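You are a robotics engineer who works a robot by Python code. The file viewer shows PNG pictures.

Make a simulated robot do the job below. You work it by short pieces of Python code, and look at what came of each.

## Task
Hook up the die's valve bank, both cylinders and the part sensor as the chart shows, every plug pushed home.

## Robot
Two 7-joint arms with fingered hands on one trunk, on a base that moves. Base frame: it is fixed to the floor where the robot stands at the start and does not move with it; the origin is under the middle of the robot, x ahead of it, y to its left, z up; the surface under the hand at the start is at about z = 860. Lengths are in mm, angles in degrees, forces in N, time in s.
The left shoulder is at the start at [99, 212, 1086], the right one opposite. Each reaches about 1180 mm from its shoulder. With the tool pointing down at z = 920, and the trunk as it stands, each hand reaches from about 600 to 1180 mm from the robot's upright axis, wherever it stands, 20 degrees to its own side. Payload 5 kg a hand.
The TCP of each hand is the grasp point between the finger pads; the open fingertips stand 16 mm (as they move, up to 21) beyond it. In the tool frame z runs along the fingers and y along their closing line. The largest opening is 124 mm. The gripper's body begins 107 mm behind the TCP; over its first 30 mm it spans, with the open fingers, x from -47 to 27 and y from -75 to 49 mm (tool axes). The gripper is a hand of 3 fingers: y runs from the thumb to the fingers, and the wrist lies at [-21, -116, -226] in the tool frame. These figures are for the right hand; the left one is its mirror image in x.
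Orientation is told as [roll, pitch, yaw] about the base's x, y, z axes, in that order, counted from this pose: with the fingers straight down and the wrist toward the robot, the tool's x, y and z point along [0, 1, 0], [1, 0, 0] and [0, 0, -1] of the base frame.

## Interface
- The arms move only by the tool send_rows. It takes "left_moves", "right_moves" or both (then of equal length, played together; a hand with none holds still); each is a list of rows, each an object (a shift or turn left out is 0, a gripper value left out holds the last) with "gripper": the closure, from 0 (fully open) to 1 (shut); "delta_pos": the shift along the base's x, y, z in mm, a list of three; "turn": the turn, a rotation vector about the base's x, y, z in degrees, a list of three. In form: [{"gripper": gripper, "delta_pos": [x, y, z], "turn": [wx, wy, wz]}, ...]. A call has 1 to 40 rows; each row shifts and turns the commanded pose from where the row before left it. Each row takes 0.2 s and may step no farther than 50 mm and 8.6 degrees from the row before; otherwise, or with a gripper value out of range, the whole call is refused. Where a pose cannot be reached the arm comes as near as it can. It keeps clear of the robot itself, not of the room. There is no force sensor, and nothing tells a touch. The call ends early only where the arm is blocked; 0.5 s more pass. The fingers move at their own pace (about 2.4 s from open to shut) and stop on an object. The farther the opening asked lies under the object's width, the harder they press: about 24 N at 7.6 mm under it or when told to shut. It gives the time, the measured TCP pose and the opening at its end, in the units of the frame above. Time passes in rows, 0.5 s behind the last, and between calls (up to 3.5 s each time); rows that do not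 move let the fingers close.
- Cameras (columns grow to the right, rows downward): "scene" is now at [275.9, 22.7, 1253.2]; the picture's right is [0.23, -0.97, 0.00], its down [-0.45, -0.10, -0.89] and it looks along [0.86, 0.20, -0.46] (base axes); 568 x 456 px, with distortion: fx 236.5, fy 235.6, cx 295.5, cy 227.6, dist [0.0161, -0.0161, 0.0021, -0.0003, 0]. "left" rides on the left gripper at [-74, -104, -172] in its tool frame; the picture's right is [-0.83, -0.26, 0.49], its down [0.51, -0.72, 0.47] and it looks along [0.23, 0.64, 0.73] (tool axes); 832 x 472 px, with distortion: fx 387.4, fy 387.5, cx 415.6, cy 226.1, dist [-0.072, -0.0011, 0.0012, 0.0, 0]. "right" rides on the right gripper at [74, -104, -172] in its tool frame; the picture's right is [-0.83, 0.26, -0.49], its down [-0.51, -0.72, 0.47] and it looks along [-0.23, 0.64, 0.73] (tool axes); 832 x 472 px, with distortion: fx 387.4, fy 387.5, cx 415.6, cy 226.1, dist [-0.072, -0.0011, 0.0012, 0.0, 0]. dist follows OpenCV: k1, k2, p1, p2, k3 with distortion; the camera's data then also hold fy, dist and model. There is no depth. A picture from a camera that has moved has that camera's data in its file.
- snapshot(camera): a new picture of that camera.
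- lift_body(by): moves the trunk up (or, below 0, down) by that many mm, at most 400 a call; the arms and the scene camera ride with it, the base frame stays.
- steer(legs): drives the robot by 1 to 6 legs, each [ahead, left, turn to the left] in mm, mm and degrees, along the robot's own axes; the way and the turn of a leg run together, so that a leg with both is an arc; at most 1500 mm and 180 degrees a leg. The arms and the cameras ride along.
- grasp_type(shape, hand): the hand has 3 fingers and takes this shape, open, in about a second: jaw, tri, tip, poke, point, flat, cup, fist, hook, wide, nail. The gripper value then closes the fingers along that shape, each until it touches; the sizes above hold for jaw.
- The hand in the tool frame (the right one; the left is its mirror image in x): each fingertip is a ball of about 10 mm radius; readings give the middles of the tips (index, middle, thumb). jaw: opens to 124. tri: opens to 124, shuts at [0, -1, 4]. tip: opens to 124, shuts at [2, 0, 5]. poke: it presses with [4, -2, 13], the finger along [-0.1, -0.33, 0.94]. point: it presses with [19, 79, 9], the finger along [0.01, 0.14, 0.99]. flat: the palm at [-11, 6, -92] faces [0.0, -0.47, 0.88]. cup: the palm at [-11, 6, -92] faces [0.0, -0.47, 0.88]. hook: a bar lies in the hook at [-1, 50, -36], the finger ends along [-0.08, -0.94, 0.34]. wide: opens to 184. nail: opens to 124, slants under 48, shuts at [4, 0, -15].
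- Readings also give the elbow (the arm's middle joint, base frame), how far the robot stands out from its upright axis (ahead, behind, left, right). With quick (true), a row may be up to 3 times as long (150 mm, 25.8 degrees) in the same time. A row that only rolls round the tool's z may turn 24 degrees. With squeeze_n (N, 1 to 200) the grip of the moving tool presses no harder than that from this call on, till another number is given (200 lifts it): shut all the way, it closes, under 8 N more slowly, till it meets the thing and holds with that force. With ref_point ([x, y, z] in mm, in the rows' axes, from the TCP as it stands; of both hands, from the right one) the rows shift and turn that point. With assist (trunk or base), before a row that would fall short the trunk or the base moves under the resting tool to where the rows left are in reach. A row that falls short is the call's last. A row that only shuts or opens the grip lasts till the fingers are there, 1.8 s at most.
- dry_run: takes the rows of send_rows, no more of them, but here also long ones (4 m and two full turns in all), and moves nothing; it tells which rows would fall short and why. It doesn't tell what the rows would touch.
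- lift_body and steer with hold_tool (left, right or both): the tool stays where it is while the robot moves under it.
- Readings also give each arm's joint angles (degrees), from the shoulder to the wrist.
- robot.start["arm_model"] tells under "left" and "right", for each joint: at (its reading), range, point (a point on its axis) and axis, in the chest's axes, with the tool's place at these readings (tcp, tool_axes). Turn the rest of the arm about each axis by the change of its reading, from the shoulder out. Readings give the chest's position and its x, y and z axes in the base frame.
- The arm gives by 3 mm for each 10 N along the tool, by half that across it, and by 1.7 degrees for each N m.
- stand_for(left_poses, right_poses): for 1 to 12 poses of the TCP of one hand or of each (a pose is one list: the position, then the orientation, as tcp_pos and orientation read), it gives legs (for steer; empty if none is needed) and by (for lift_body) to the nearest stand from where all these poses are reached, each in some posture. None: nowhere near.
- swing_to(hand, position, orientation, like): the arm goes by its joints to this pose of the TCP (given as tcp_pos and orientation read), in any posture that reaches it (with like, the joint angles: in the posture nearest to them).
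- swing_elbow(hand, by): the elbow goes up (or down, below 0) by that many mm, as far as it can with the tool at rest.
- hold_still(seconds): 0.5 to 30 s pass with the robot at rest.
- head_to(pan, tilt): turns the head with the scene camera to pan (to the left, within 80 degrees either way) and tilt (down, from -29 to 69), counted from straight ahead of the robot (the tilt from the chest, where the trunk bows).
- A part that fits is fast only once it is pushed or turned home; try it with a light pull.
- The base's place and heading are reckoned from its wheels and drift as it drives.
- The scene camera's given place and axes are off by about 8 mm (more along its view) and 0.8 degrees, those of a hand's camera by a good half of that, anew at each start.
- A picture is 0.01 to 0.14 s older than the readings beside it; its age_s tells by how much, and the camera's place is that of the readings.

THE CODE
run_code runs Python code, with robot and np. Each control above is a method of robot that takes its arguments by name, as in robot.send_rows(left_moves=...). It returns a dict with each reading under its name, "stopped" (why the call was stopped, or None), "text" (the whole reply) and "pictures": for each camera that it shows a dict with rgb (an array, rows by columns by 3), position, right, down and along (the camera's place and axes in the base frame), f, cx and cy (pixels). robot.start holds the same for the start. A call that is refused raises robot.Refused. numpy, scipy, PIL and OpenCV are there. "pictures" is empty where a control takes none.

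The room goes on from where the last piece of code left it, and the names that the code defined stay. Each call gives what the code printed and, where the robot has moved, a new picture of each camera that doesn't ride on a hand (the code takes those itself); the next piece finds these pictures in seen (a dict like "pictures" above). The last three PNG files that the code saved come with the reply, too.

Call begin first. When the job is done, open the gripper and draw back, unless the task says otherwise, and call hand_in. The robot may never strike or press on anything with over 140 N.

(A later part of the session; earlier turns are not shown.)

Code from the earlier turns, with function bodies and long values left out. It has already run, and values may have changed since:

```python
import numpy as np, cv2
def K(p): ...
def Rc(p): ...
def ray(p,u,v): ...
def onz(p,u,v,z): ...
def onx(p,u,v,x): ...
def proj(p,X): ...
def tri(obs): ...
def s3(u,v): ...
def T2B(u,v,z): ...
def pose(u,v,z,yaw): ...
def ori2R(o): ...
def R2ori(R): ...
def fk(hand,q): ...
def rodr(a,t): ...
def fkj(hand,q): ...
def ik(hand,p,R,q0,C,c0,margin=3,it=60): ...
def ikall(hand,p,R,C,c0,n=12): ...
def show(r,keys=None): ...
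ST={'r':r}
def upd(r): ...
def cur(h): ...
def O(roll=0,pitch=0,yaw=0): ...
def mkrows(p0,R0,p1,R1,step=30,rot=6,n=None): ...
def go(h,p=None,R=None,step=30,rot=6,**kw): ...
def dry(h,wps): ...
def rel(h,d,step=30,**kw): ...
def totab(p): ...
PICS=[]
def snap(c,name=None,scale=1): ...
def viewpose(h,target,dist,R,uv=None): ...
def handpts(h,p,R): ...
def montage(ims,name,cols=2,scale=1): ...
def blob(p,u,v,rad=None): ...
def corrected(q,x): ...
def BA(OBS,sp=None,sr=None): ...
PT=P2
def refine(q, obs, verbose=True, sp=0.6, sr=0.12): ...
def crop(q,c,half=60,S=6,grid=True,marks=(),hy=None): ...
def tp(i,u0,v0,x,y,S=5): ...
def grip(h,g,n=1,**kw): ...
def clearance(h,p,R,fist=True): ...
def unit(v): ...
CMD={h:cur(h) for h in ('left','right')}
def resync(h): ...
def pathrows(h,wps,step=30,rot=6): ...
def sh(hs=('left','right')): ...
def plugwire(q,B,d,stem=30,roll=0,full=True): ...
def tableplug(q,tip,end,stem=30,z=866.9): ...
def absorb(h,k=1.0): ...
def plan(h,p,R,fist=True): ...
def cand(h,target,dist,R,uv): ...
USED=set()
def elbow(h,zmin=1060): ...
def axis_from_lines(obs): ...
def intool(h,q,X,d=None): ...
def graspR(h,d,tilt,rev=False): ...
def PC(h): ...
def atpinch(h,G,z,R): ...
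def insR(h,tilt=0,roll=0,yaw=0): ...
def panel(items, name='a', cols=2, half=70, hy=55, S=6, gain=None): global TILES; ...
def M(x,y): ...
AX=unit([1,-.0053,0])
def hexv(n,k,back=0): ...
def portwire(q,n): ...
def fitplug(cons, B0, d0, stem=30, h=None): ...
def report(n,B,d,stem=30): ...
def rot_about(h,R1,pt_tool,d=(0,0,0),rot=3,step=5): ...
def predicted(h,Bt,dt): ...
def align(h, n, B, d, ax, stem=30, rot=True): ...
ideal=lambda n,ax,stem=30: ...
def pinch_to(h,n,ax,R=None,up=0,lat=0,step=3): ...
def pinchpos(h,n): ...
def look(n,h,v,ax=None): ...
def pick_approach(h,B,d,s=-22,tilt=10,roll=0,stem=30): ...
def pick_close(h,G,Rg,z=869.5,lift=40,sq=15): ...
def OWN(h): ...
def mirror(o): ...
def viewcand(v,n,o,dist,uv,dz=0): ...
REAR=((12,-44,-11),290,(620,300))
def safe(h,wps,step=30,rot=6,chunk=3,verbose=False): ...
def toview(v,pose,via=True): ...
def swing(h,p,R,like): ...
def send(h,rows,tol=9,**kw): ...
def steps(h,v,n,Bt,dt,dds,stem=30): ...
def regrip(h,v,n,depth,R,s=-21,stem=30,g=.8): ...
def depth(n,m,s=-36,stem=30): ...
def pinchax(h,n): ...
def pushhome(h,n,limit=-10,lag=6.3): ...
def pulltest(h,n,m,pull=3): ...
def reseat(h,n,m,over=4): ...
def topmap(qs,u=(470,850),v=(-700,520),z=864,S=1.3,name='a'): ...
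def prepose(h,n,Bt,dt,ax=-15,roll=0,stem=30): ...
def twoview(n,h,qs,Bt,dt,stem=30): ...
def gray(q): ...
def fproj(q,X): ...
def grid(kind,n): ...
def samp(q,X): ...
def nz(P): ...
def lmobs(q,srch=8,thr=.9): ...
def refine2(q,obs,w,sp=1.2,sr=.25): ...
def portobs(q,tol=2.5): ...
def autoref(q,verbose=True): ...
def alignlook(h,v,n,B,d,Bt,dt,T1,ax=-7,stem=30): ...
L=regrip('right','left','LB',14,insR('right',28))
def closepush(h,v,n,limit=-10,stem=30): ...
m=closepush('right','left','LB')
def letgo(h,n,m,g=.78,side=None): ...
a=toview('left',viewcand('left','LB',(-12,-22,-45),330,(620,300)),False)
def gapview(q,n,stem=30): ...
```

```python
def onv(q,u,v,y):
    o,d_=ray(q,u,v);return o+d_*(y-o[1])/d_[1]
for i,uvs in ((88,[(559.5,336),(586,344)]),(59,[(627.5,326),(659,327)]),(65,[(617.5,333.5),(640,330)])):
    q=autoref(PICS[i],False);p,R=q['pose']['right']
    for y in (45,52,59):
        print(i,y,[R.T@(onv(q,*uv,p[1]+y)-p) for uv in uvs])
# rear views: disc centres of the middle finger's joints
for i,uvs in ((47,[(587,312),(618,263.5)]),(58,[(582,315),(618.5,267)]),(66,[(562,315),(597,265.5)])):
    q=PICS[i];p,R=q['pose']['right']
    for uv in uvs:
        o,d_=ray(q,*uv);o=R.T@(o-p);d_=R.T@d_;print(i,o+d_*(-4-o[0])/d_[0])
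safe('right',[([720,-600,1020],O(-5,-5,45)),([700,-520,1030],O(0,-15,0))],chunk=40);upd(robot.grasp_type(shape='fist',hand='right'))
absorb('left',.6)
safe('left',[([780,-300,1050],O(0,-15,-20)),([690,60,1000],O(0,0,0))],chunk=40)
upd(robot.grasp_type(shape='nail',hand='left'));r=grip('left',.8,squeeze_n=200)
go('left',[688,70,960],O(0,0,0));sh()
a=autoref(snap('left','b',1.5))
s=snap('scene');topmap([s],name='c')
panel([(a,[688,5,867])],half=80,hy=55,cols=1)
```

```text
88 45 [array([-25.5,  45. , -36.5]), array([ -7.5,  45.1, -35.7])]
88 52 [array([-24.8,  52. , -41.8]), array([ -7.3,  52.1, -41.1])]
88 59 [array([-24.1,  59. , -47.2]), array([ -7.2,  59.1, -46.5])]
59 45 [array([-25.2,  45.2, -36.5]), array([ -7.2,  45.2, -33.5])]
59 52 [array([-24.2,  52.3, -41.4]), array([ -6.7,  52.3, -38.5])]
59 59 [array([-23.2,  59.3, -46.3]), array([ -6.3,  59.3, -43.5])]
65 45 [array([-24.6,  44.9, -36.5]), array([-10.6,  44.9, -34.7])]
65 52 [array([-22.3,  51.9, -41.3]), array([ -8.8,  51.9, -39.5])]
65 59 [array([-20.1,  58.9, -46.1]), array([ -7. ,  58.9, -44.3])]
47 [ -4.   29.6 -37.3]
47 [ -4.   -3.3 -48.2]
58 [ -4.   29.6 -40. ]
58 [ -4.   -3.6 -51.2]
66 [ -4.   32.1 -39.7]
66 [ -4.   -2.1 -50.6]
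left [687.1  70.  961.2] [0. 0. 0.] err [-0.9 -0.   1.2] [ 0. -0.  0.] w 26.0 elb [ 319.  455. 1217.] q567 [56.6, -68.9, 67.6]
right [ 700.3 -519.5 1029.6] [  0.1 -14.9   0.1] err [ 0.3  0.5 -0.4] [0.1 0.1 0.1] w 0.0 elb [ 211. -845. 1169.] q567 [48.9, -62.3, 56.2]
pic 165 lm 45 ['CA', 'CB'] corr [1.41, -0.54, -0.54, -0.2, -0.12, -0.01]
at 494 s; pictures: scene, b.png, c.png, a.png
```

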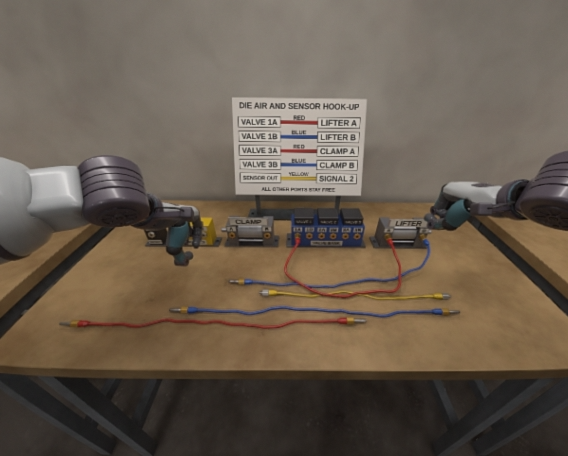

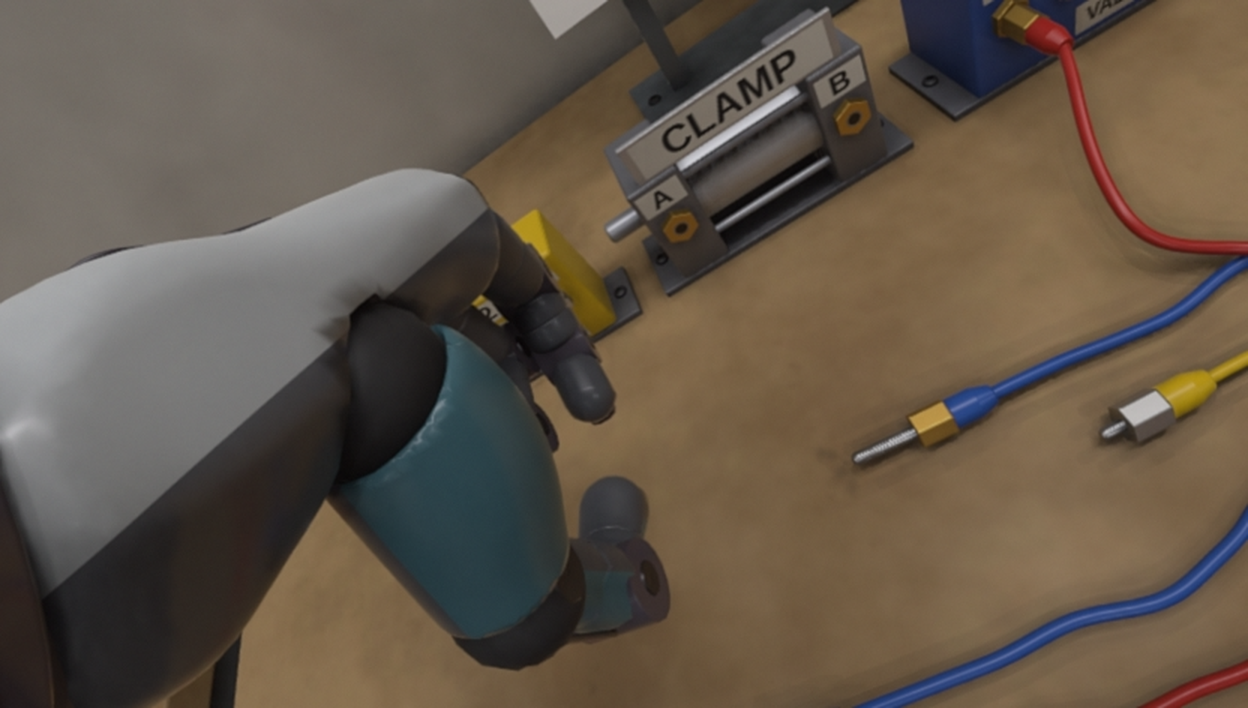

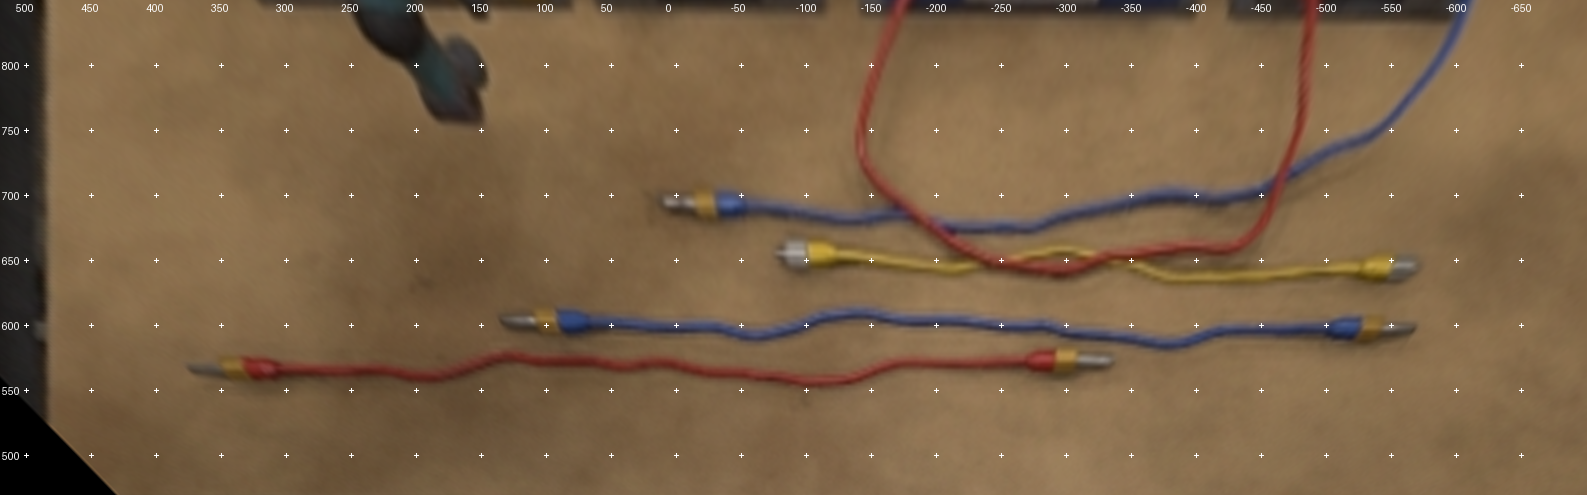

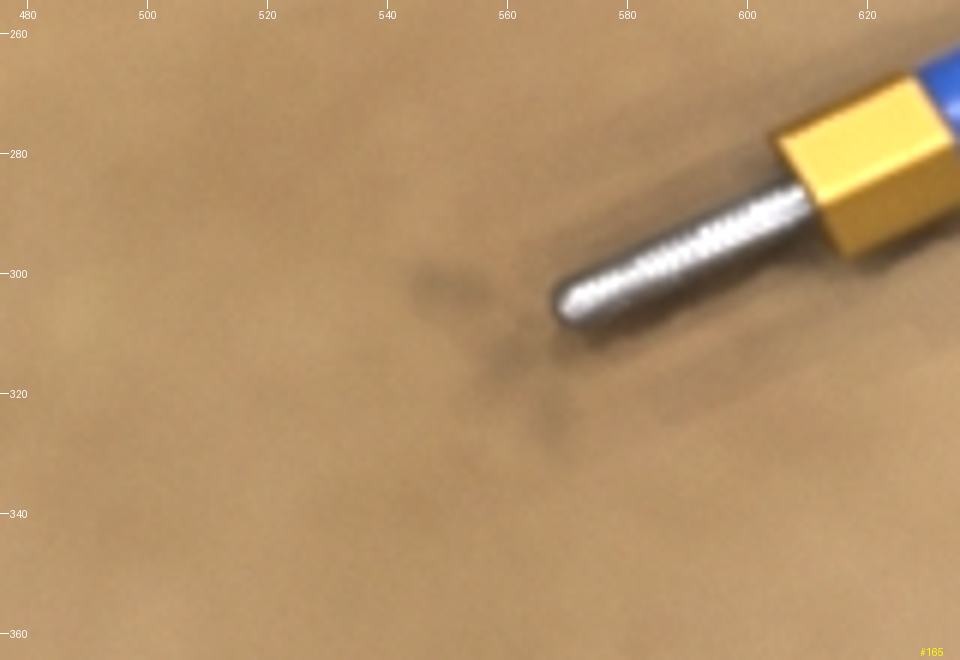

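```python
B,d=tableplug(a,(567.8,306),(661.7,262.2))
BtL,dtL=np.array([19,-2.5,-9.]),unit([99.2,4,-11])
p,R=prepose('left','1B',BtL,dtL,-18,roll=17);print(p,R2ori(R))
R2=insR('left',36,26);p2=PT['1B']-AX*19-R2@PC('left')
dry('left',[([700,-70,950],O(0,0,-30)),([735,-200,950],O(0,0,-80)),(p,R),(p2,R2)])
G,Rg,q0=pick_approach('left',B,d)
q1,q2=pick_close('left',G,Rg)
panel([(q0,OWN('left'),plugwire(q0,B,d)),(q1,OWN('left')),(q2,OWN('left'))],hy=45,cols=3,half=55,S=5)
```

```text
B [684.8 -33.2 866.9] dir 86.9 len 65.8
[ 762.3 -227.6  901.7] [ -5.6  17.1 -87.9]
every row is in reach
left fingertips at the last pose, as now bent (base frame): [[848.0, 1.0, 898.0], [837.0, 2.0, 950.0], [836.0, 39.0, 921.0]]
left [685.9 -48.2 870.9] [ 9.9 -0.1 -3.4] err [ 0.9  0.5 -0.2] [-0.1 -0.1 -0.3] w 26.0 elb [ 442.  354. 1190.] q567 [45.3, -79.1, 79.1]
left [685.9 -49.7 855.9] [ 9.9 -0.3 -3.4] err [ 1.  -1.   1.3] [-0.1 -0.3 -0.3] w 26.2 elb [ 443.  354. 1181.] q567 [43.5, -78.6, 79.6]
widths 11.1 11.1 7.6 [[-6.1, 11.5, -12.8], [13.3, -3.2, -71.0], [-3.0, -17.3, -16.7]]
left [684.9 -48.  895.3] [ 9.9 -0.2 -3.4] err [-0.1  0.7  0.7] [-0.1 -0.2 -0.3] w 7.6 elb [ 439.  357. 1200.] q567 [46.9, -80.0, 77.8]
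at 504 s; pictures: scene, a.png
```

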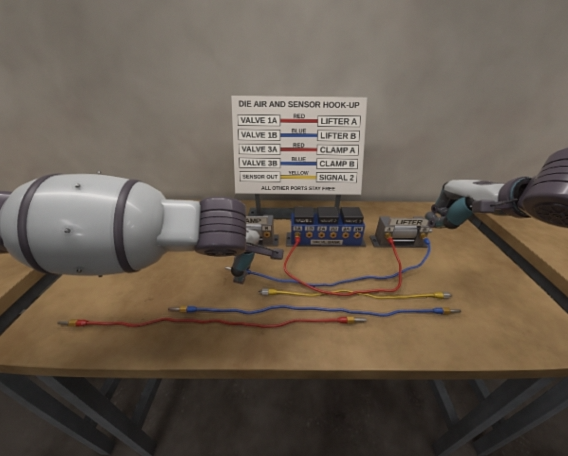

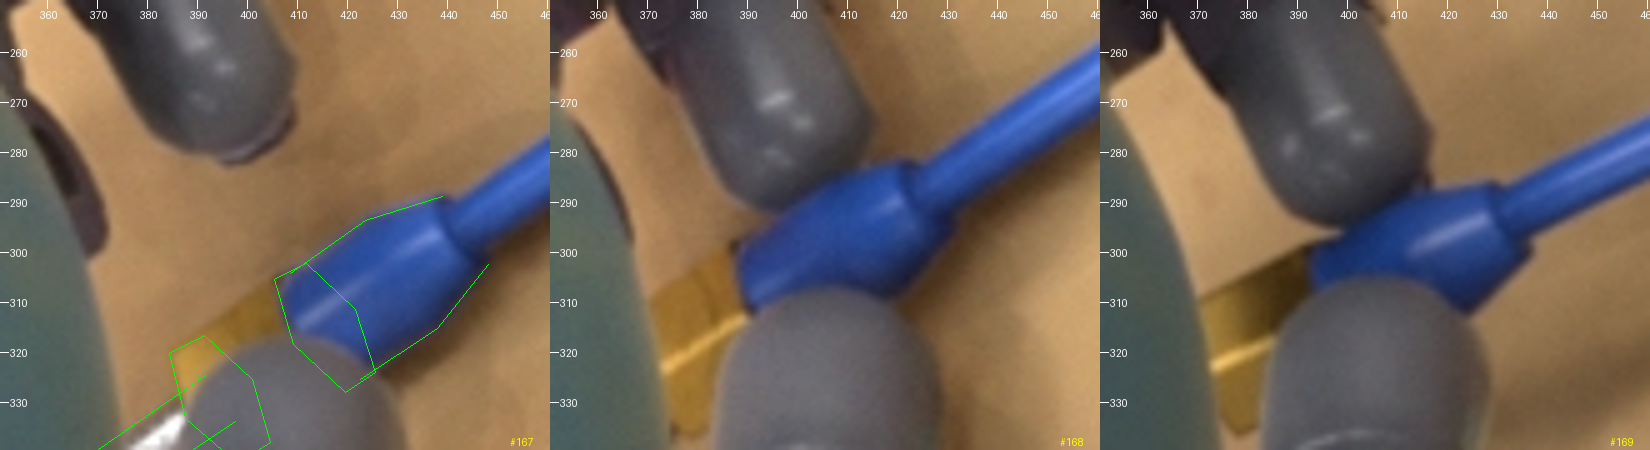

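```python
send('left',pathrows('left',[([665,-90,945],O(5,0,-20)),([630,-170,955],O(0,0,-55)),([640,-230,950],O(0,5,-85)),([715,-230,930],R),(p-[12,0,0],R),(p,R)],step=12,rot=4));sh('left');print(ST['r']['left_fingertips'])
q=refine(snap('left','b',1.3),[])
pr=viewcand('right','1B',(10,-44,-15),290,(620,300));pm=viewcand('right','1B',(0,-38,-32),300,(620,300))
```

```text
left [ 762.8 -226.3  901.7] [ -5.9  17.2 -88.3] err [ 0.5  1.3 -0. ] [ 0.1  0.3 -0.3] w 6.4 elb [ 540.  173. 1204.] q567 [108.3, -68.4, -31.7]
[[-6.1, 11.5, -12.8], [13.3, -3.2, -71.0], [-3.1, -16.0, -16.2]]
[-10. -44.  15.] tcp [ 758.9 -325.6 1003.3] az/el [10.5 27.3] clr [128.8  83.6 196.6] ik 0 [ 336. -772. 1087.]
[  0. -38.  32.] tcp [ 810.7 -346.1 1003.1] az/el [38.6 33.2] clr [133.2  47.1 144.9] ik 0 [ 310. -795. 1118.]
at 511 s; pictures: scene, b.png
```

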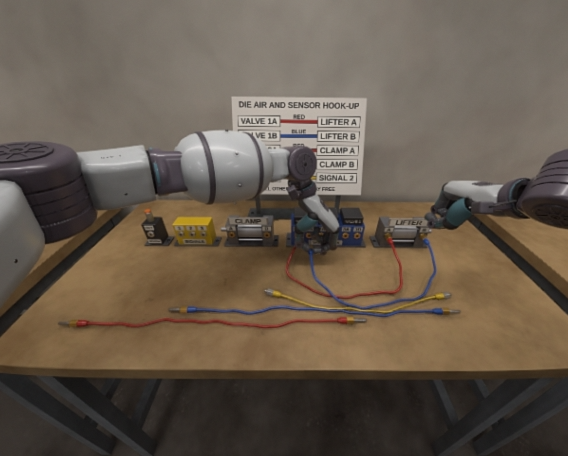

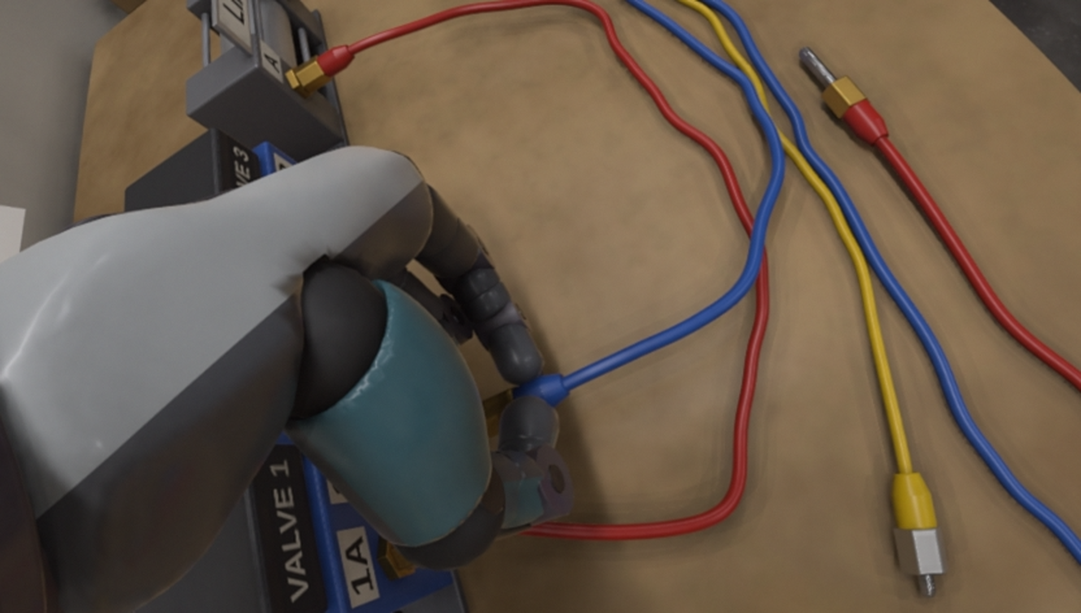

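```python
BODY=[((74,-104,-172),30),((45,-85,-165),14),((-21,-116,-226),62),((-10,-80,-180),42),((-3,-50,-150),36),((-3,-20,-125),33),((8,15,-103),24),((-16,15,-103),24),((5,-42,-88),27)]
FIST=[((10,40,-85),15),((-18,40,-85),15),((10,38,-45),14),((-16,38,-45),14),((0,5,-55),24),((12,-30,-55),18),((20,-8,-30),14),((27,20,-23),12)]
NAIL=[((10,45,-92),15),((-18,40,-92),15),((8,52,-65),13),((5,56,-40),14),((-16,33,-60),14),((-16,31,-39),14),((4,34,-17),13),((4,-45,-58),17),((4,-42,-28),14),((4,0,-14),20)]
def sph(h,p,R,sh_):
    S=BODY+sh_;s=1 if h=='right' else -1
    return (np.array([c for c,_ in S],float)*[s,1,1])@R.T+p,np.array([r_ for _,r_ in S],float)
def gap(v,pv,h,ph):
    A,ra=sph(v,*pv,FIST);Bq,rb=sph(h,*ph,NAIL)
    return round(float((np.linalg.norm(A[:,None]-Bq[None],axis=2)-ra[:,None]-rb[None]).min()))
def pushpose(h,n,R,ax): return PT[n]+AX*ax-R@PC(h),R
for o,dist,uv in [((10,-44,-15),290,(620,300)),((10,-44,-8),340,(680,320)),((5,-44,-5),330,(700,300)),((0,-38,-32),300,(620,300)),((0,-38,-22),340,(690,310))]:
    pv=viewcand('right','1B',o,dist,uv)
    print('   gaps',gap('right',pv,'left',CMD['left']),gap('right',pv,'left',(CMD['left'][0]+[33,0,0],CMD['left'][1])),gap('right',pv,'left',pushpose('left','1B',R2,-42)))
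pv=viewcand('right','1A',*REAR);print('before',gap('right',pv,'left',pushpose('left','1A',insR('left',28),-42)))
```

```text
[-10. -44.  15.] tcp [ 758.9 -325.6 1003.3] az/el [10.5 27.3] clr [128.8  83.6 196.6] ik 0 [ 336. -772. 1087.]
   gaps 7 26 13
[-10. -44.   8.] tcp [ 720.8 -344.  1053.2] az/el [ 8.2 32.6] clr [178.6 144.6 251.2] ik 0 [ 337. -778. 1112.]
   gaps 61 83 40
[ -5. -44.   5.] tcp [ 731.4 -369.5 1035. ] az/el [14.5 31.2] clr [160.7 124.6 234.2] ik 0 [ 308. -795. 1110.]
   gaps 67 83 66
[  0. -38.  32.] tcp [ 810.7 -346.1 1003.1] az/el [38.6 33.2] clr [133.2  47.1 144.9] ik 0 [ 310. -795. 1118.]
   gaps 30 27 46
[ -0. -38.  22.] tcp [ 791.6 -385.9 1043.2] az/el [36.4 37. ] clr [173.4  91.4 179.3] ik 0 [ 281. -813. 1134.]
   gaps 80 83 94
[-12. -44.  11.] tcp [ 749.7 -282.3 1005.3] az/el [ 4.4 27.2] clr [130.6  92.1 205.8] ik 0 [ 388. -729. 1076.]
before 24
at 511 s; pictures: none, as the robot has not moved
```

```python
pm=viewcand('right','1B',(0,-38,-30),305,(630,300));pr=viewcand('right','1B',(6,-45,-6),305,(670,300))
print([gap('right',pv,'left',ph) for pv in (pm,pr) for ph in (CMD['left'],pushpose('left','1B',R2,-42))])
a1=toview('right',pm,False);a2=toview('right',pr,False);sh()
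B,d=twoview('1B','left',(a1,a2),BtL,dtL)
```

```text
[  0. -38.  30.] tcp [ 807.6 -352.3 1007.8] az/el [37.8 33.6] clr [138.   53.2 149.9] ik 0 [ 305. -798. 1118.]
[ -6. -45.   6.] tcp [ 744.2 -350.1 1016.5] az/el [11.2 29. ] clr [141.4 103.3 215.4] ik 0 [ 327. -780. 1093.]
[37, 52, 37, 39]
elbow z [1153, 1117, 1104]
pic 171 lm 102 ['2A', '2B', '3A', '3B', 'CA', 'S2', 'S3'] corr [-0.71, -0.33, -0.93, -0.05, 0.01, 0.04]
elbow z [1062, 1035]
pic 172 lm 138 ['3A', '3B', 'CB'] corr [-0.35, 0.01, -1.16, 0.13, -0.07, -0.07]
left [ 762.7 -226.2  901.8] [ -5.7  17.1 -88.2] err [0.4 1.4 0.1] [-0.   0.1 -0.3] w 6.8 elb [ 540.  171. 1201.] q567 [108.2, -68.2, -31.7]
right [ 746.5 -352.  1014.3] [ -6.1 -44.9   6.1] err [ 2.3 -1.9 -2.2] [-0.1  0.1  0. ] w 0.0 elb [ 312. -769. 1036.] q567 [-5.9, -69.3, 72.9]
tip-port: ax -17.6 lat 1.17 up 0.00 | yaw -0.3 pitch -0.1
at 518 s; pictures: scene, a.png
```

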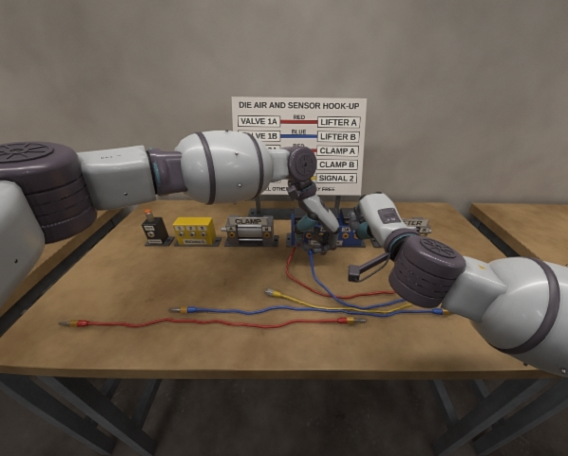

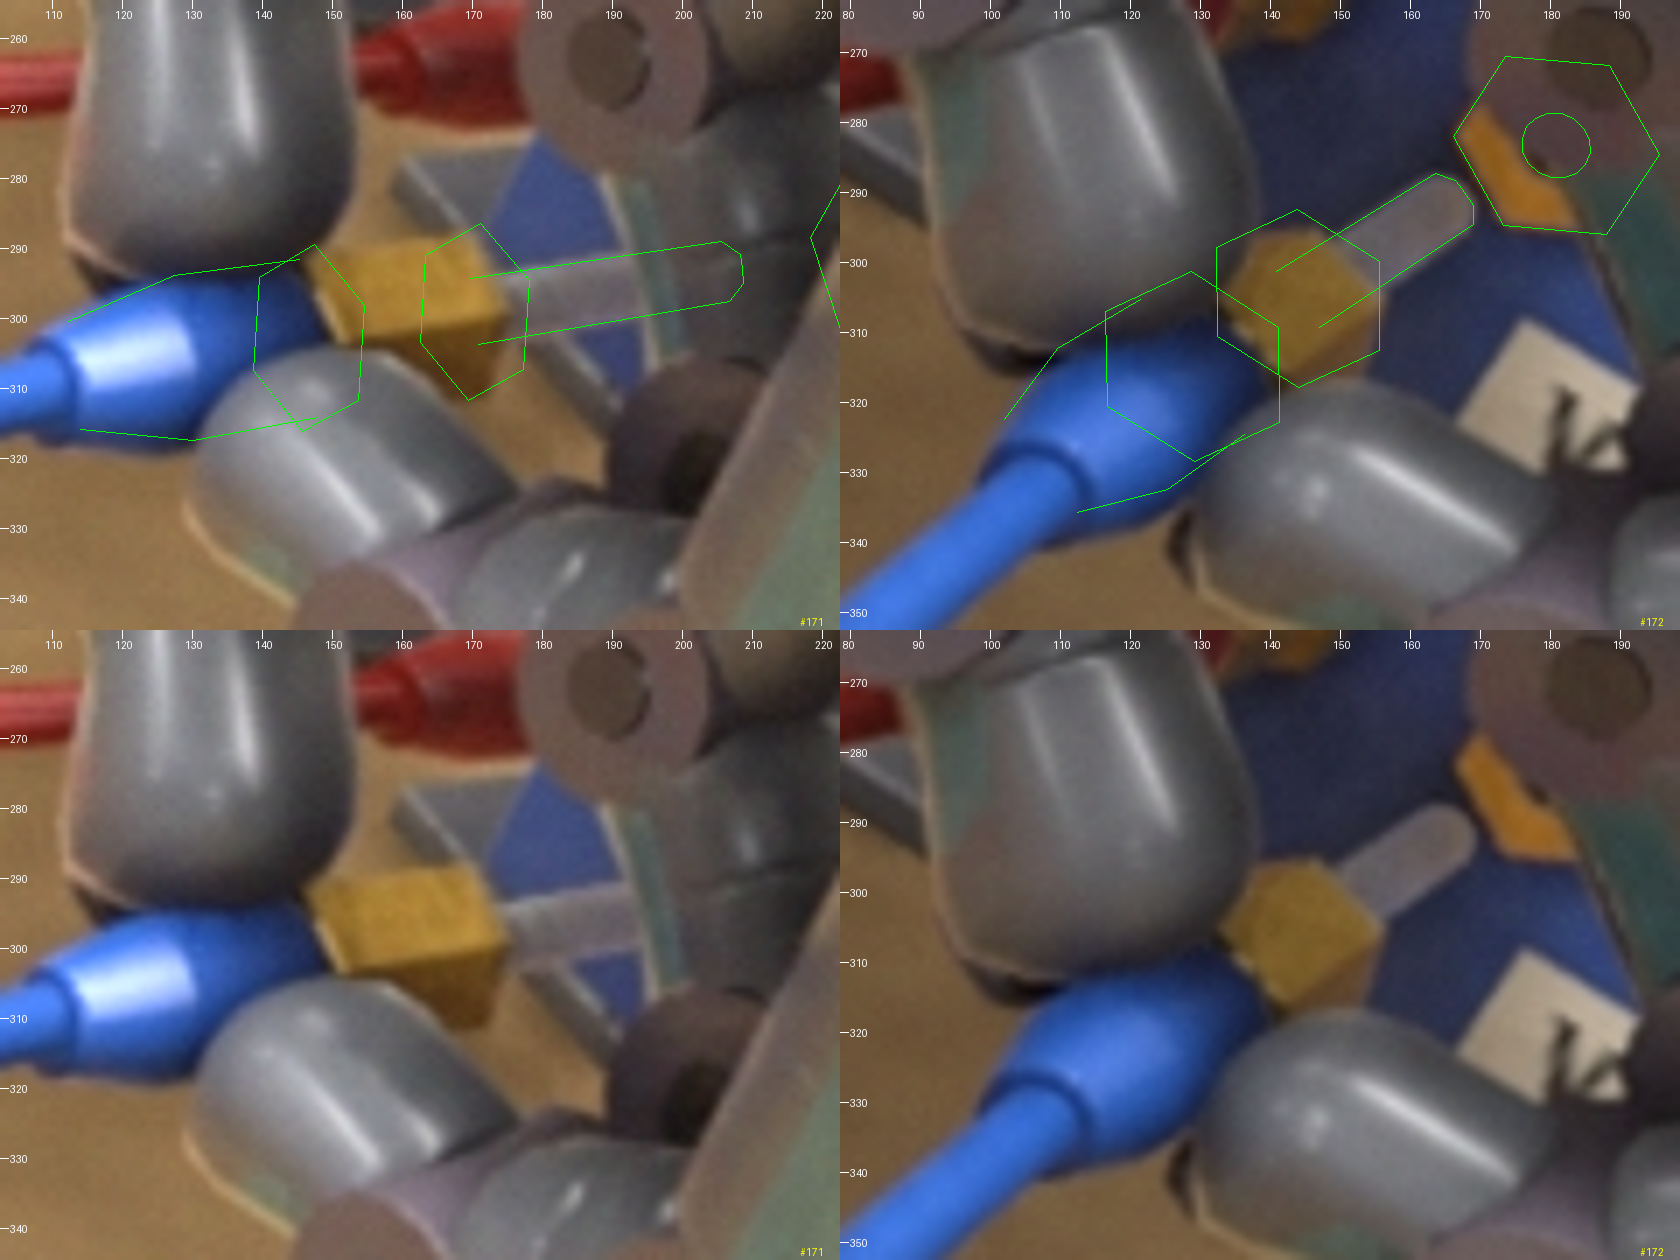

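```python
def fitalign(h,v,n,qs,cons,B,ax=-7,stem=30):
    B,d=fitplug(cons,B,[1,0,0]);report(n,B,d,stem);Bt,dt=intool(h,qs[-1],B,d);print(Bt,dt*100)
    T1=[(q,B-5*d,plugwire(q,B,d,stem)+portwire(q,n)) for q in qs]
    alignlook(h,v,n,B,d,Bt,dt,T1,ax,stem);return Bt,dt
cons=[('ax',M(625,918)),('ax',M(515,935)),(-36,M(52,1018)),(27,M(1442,837)),('ax',M(1360,890)),(-36,M(1040,1120))]
Bt,dt=fitalign('left','right','1B',(a1,a2),cons,B)
```

```text
res [0.2, -0.1, -0.1, 0.0, 0.1, 0.1, -0.2, 0.1, -0.1]
tip-port: ax -20.4 lat 1.11 up 0.56 | yaw 1.1 pitch -0.2
[16.1 -2.  -9.5] [ 99.5   1.7 -10.2]
left [ 776.5 -228.3  900.7] [ -5.3  17.1 -89.1] err [ 0.8 -0.5 -0.3] [-0.  -0.1 -0.2] w 6.8 elb [ 543.  163. 1202.] q567 [108.3, -69.1, -34.4]
pic 173 lm 135 ['1B', '3A', '3B', 'CB'] corr [-0.33, -0.09, -1.28, 0.13, -0.07, -0.08]
tip-port: ax -6.7 lat -1.78 up -0.23 | yaw 0.1 pitch 0.2
at 519 s; pictures: scene, a.png
```

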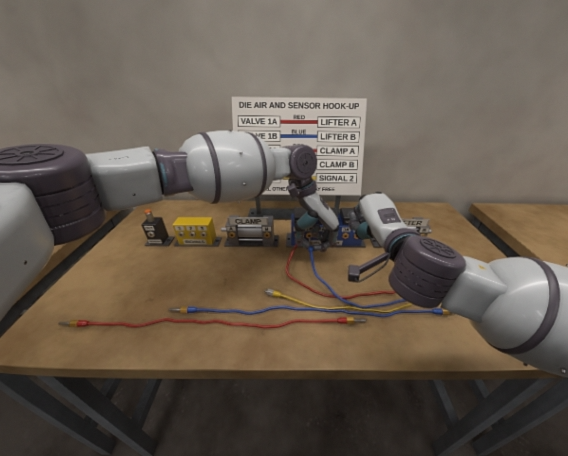

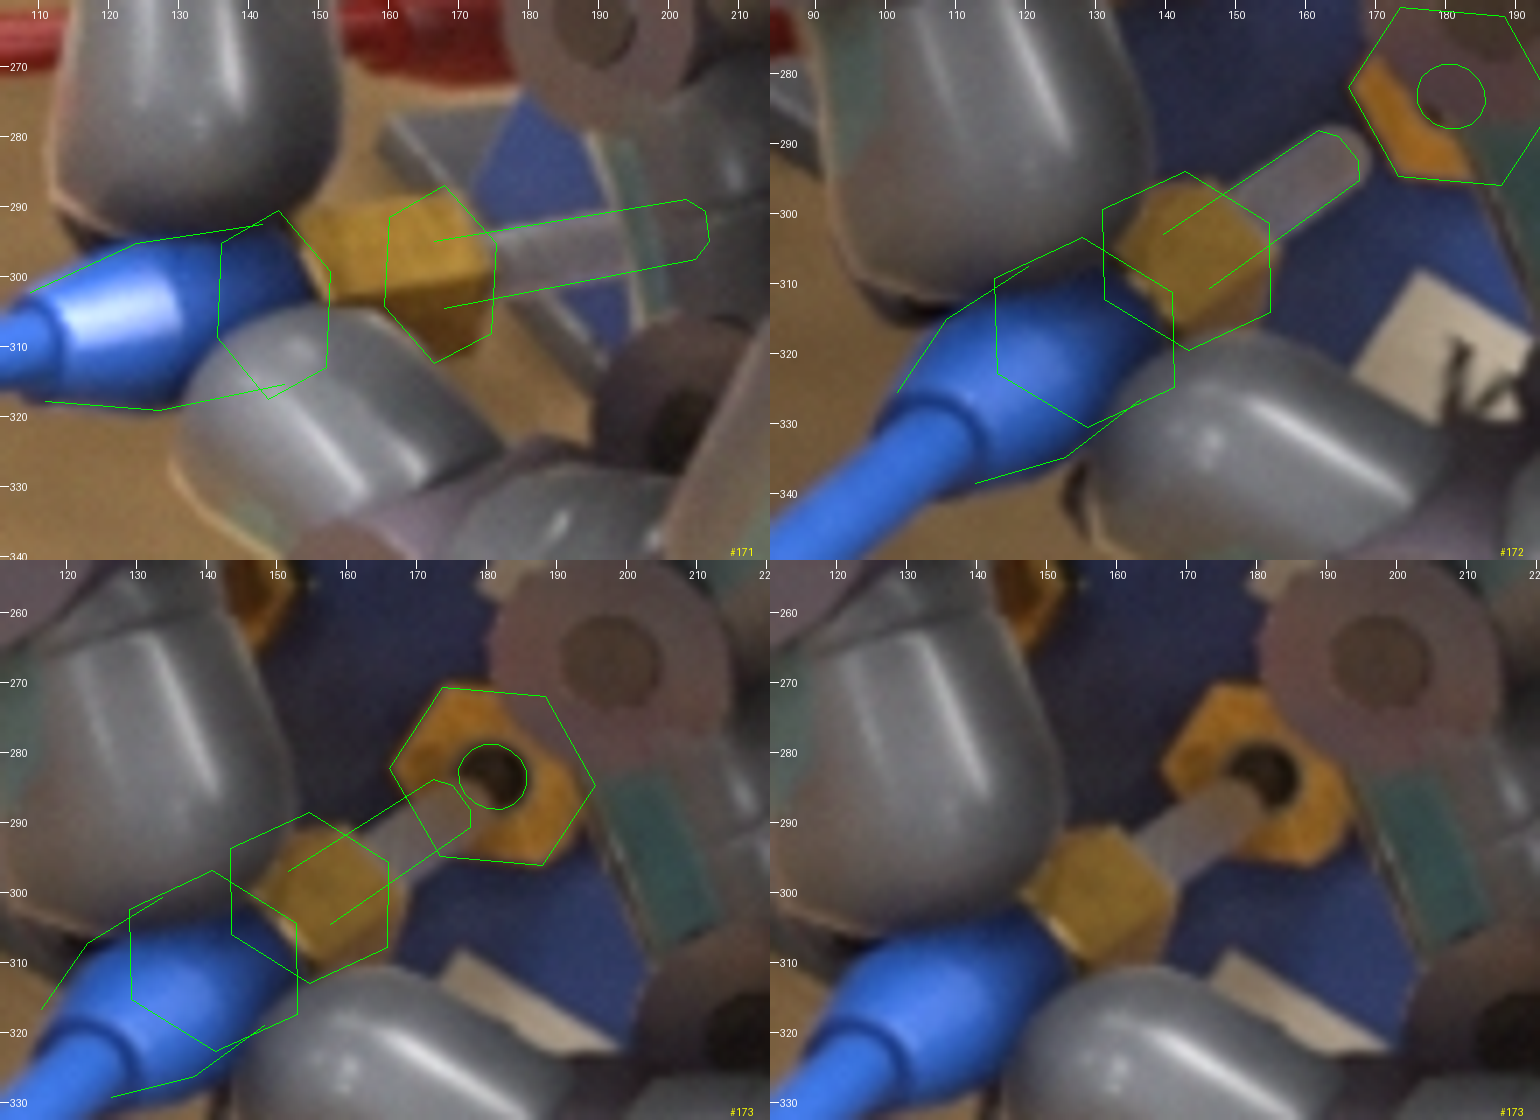

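```python
USED.add('1B');rel('left',[0,.8,0])
steps('left','right','1B',Bt,dt,(10,6,5))
```

```text
tip-port: ax 3.1 lat 0.93 up -0.33 | yaw 0.1 pitch 0.2
  err [ 0.6  1.4 -0.4] w 6.8
tip-port: ax 9.2 lat 0.50 up 0.39 | yaw 0.1 pitch 0.1
  err [0.6 1.  0.4] w 6.8
tip-port: ax 14.8 lat 0.52 up 1.17 | yaw 0.2 pitch 0.2
  err [1.2 1.  1.1] w 6.1
at 523 s; pictures: scene, a.png
```

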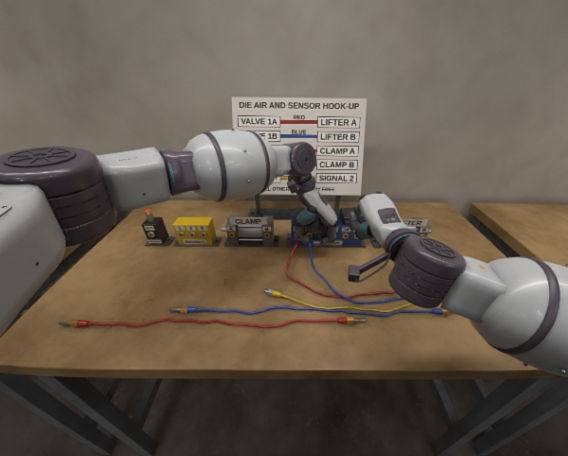

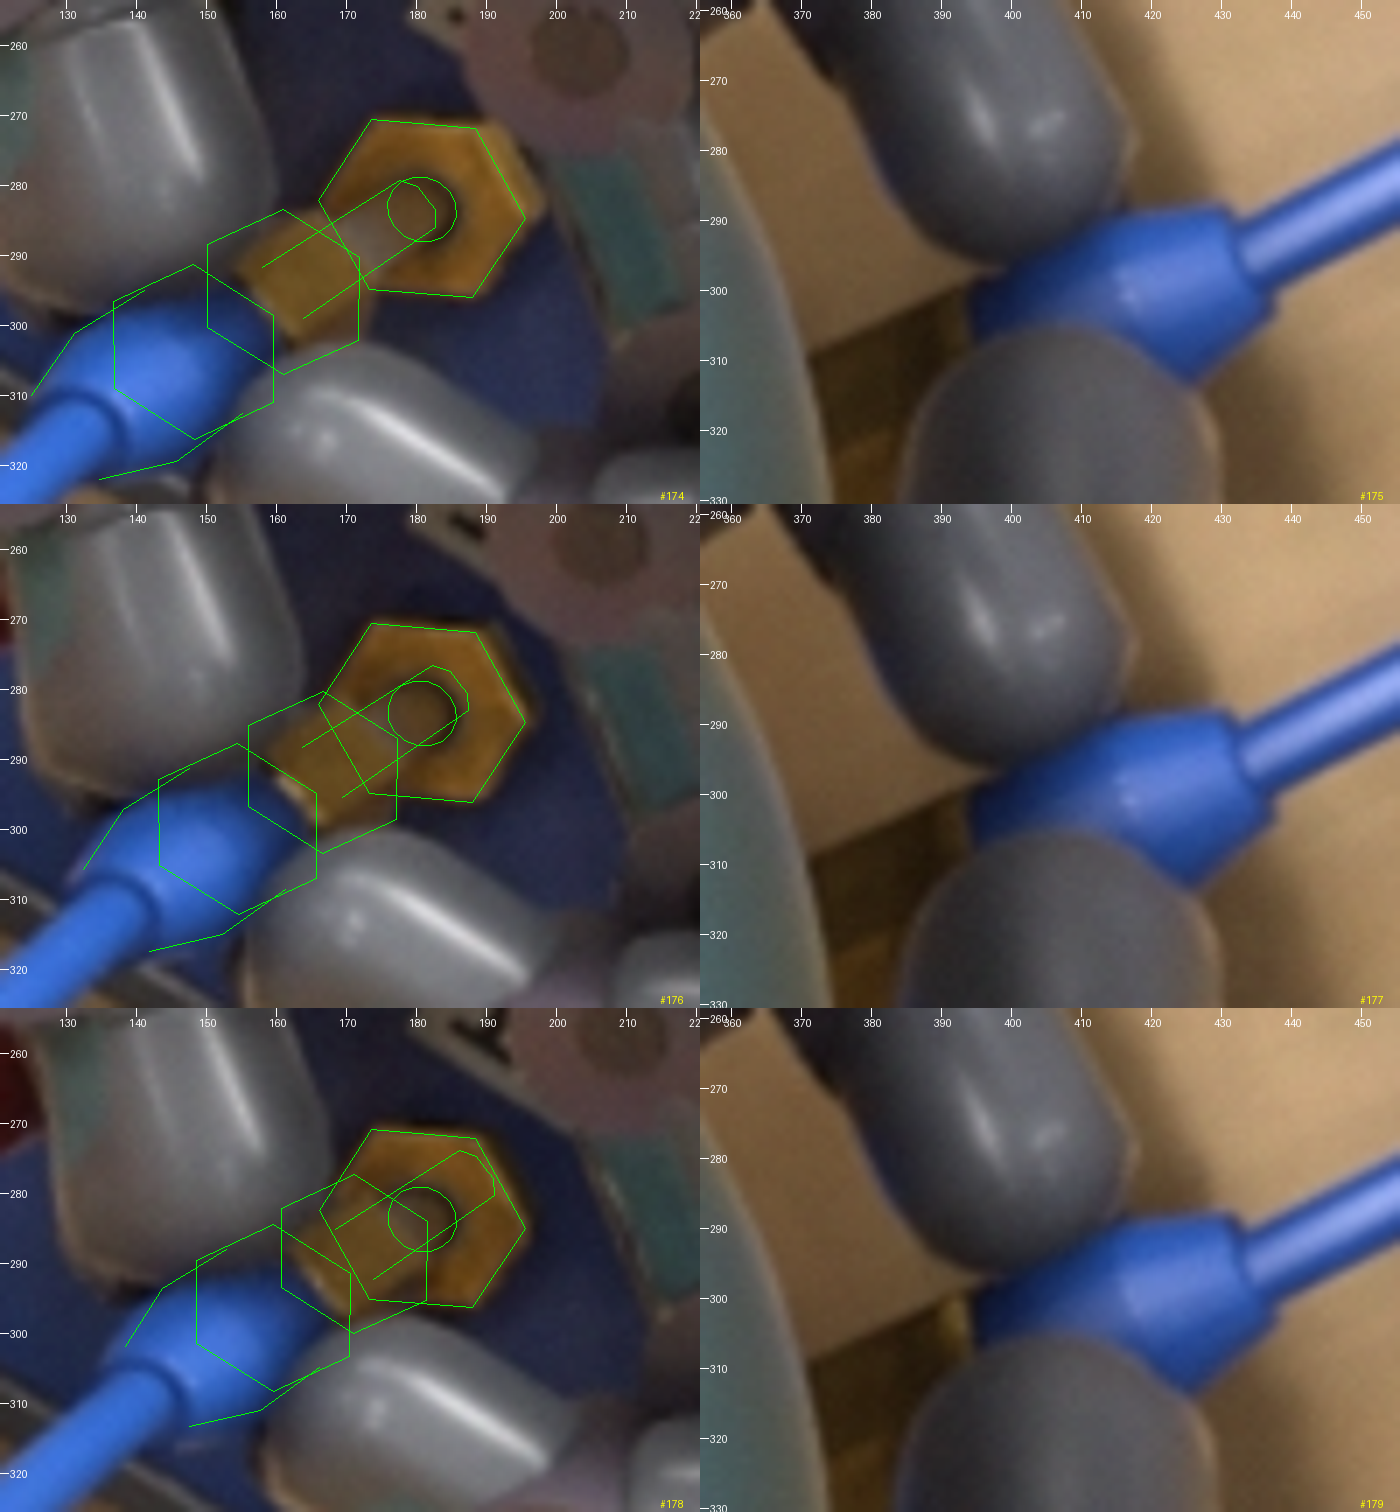

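```python
rel('left',AX*2,step=1);sh('left')
L=regrip('left','right','1B',15,R2,g=.82)
panel(L);sh()
```

```text
left [ 797.8 -225.3  901.5] [ -5.3  17.2 -89. ] err [-0.9  1.9  0.5] [ 0.1 -0.1 -0.1] w 5.4 elb [ 547.  147. 1192.] q567 [108.6, -70.7, -37.3]
pinch [-35.8   0.2   0.8] cmd [-36.   0.   0.] w 22.2
left [ 806.5 -222.6  900.1] [ 35.9  26.  -89.9] err [0.1 0.2 0.8] [-0.   0.1  0.1] w 22.2 elb [ 530.  193. 1247.] q567 [67.9, -52.6, -23.7]
right [ 746.3 -352.3 1014.5] [ -6.  -44.9   6.2] err [ 2.1 -2.1 -2. ] [-0.   0.1  0.2] w 0.0 elb [ 310. -770. 1036.] q567 [-5.9, -69.3, 73.1]
at 530 s; pictures: scene, a.png
```

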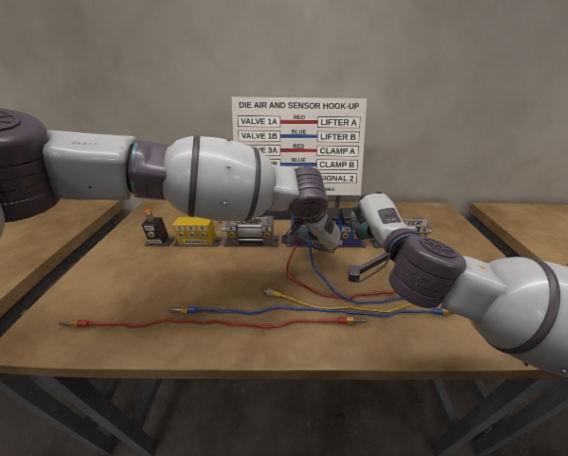

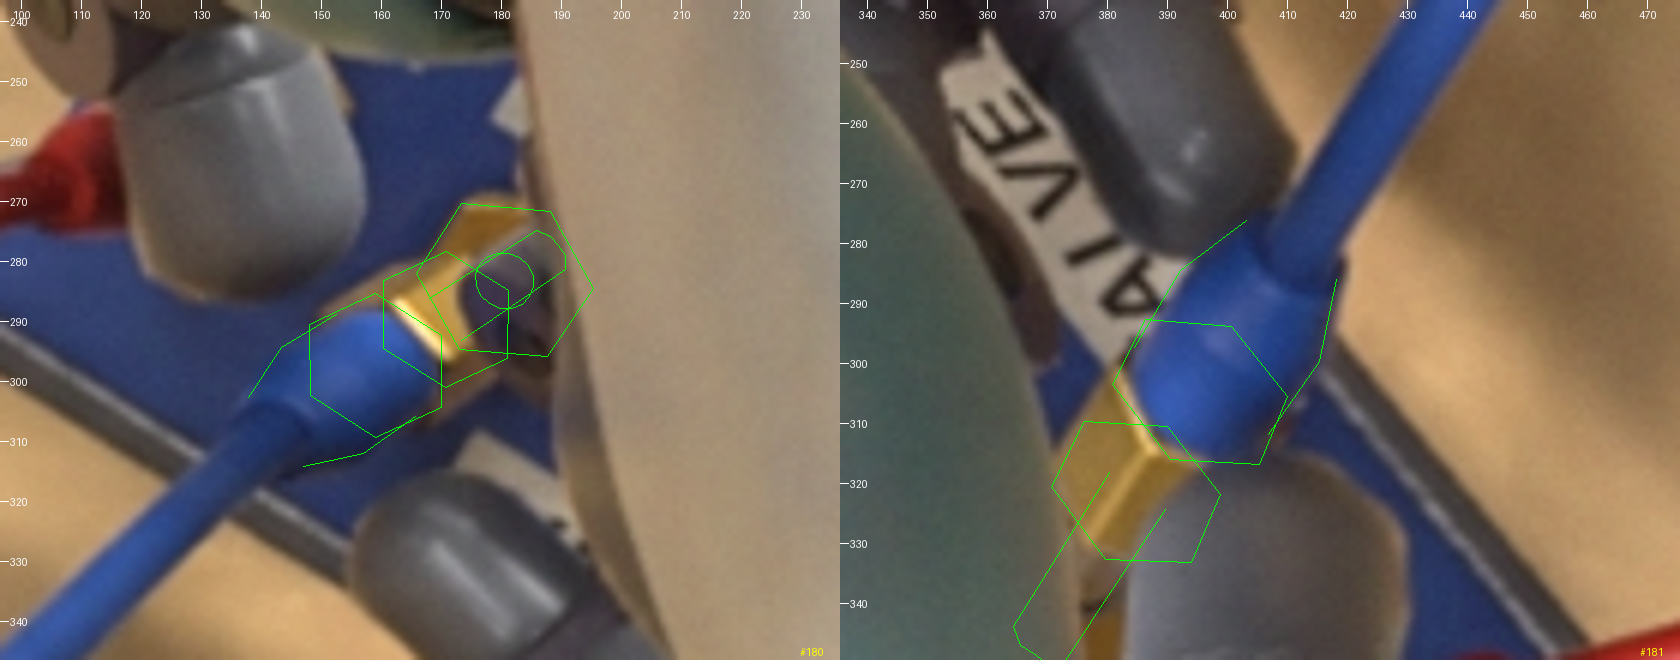

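```python
import inspect
m=closepush('left','right','1B')
print(m)
```

```text
pinch [-35.5   0.7   0.9] cmd [-36.   0.   0.] w 8.4
[[-5.9, 12.6, -14.8], [12.0, -3.0, -70.7], [-3.2, -16.1, -16.8]]
cmd,meas [(-36.0, -35.5), (-32.0, -32.9), (-28.0, -30.5), (-26.0, -29.1), (-24.0, -26.4), (-22.0, -23.4), (-20.0, -23.0), (-18.0, -21.1), (-16.0, -20.2), (-14.0, -18.7), (-12.0, -18.2), (-10.0, -16.9)]
pull: meas -17.9 cmd -20.6
-17.394914414613407
at 542 s; pictures: scene, a.png
```

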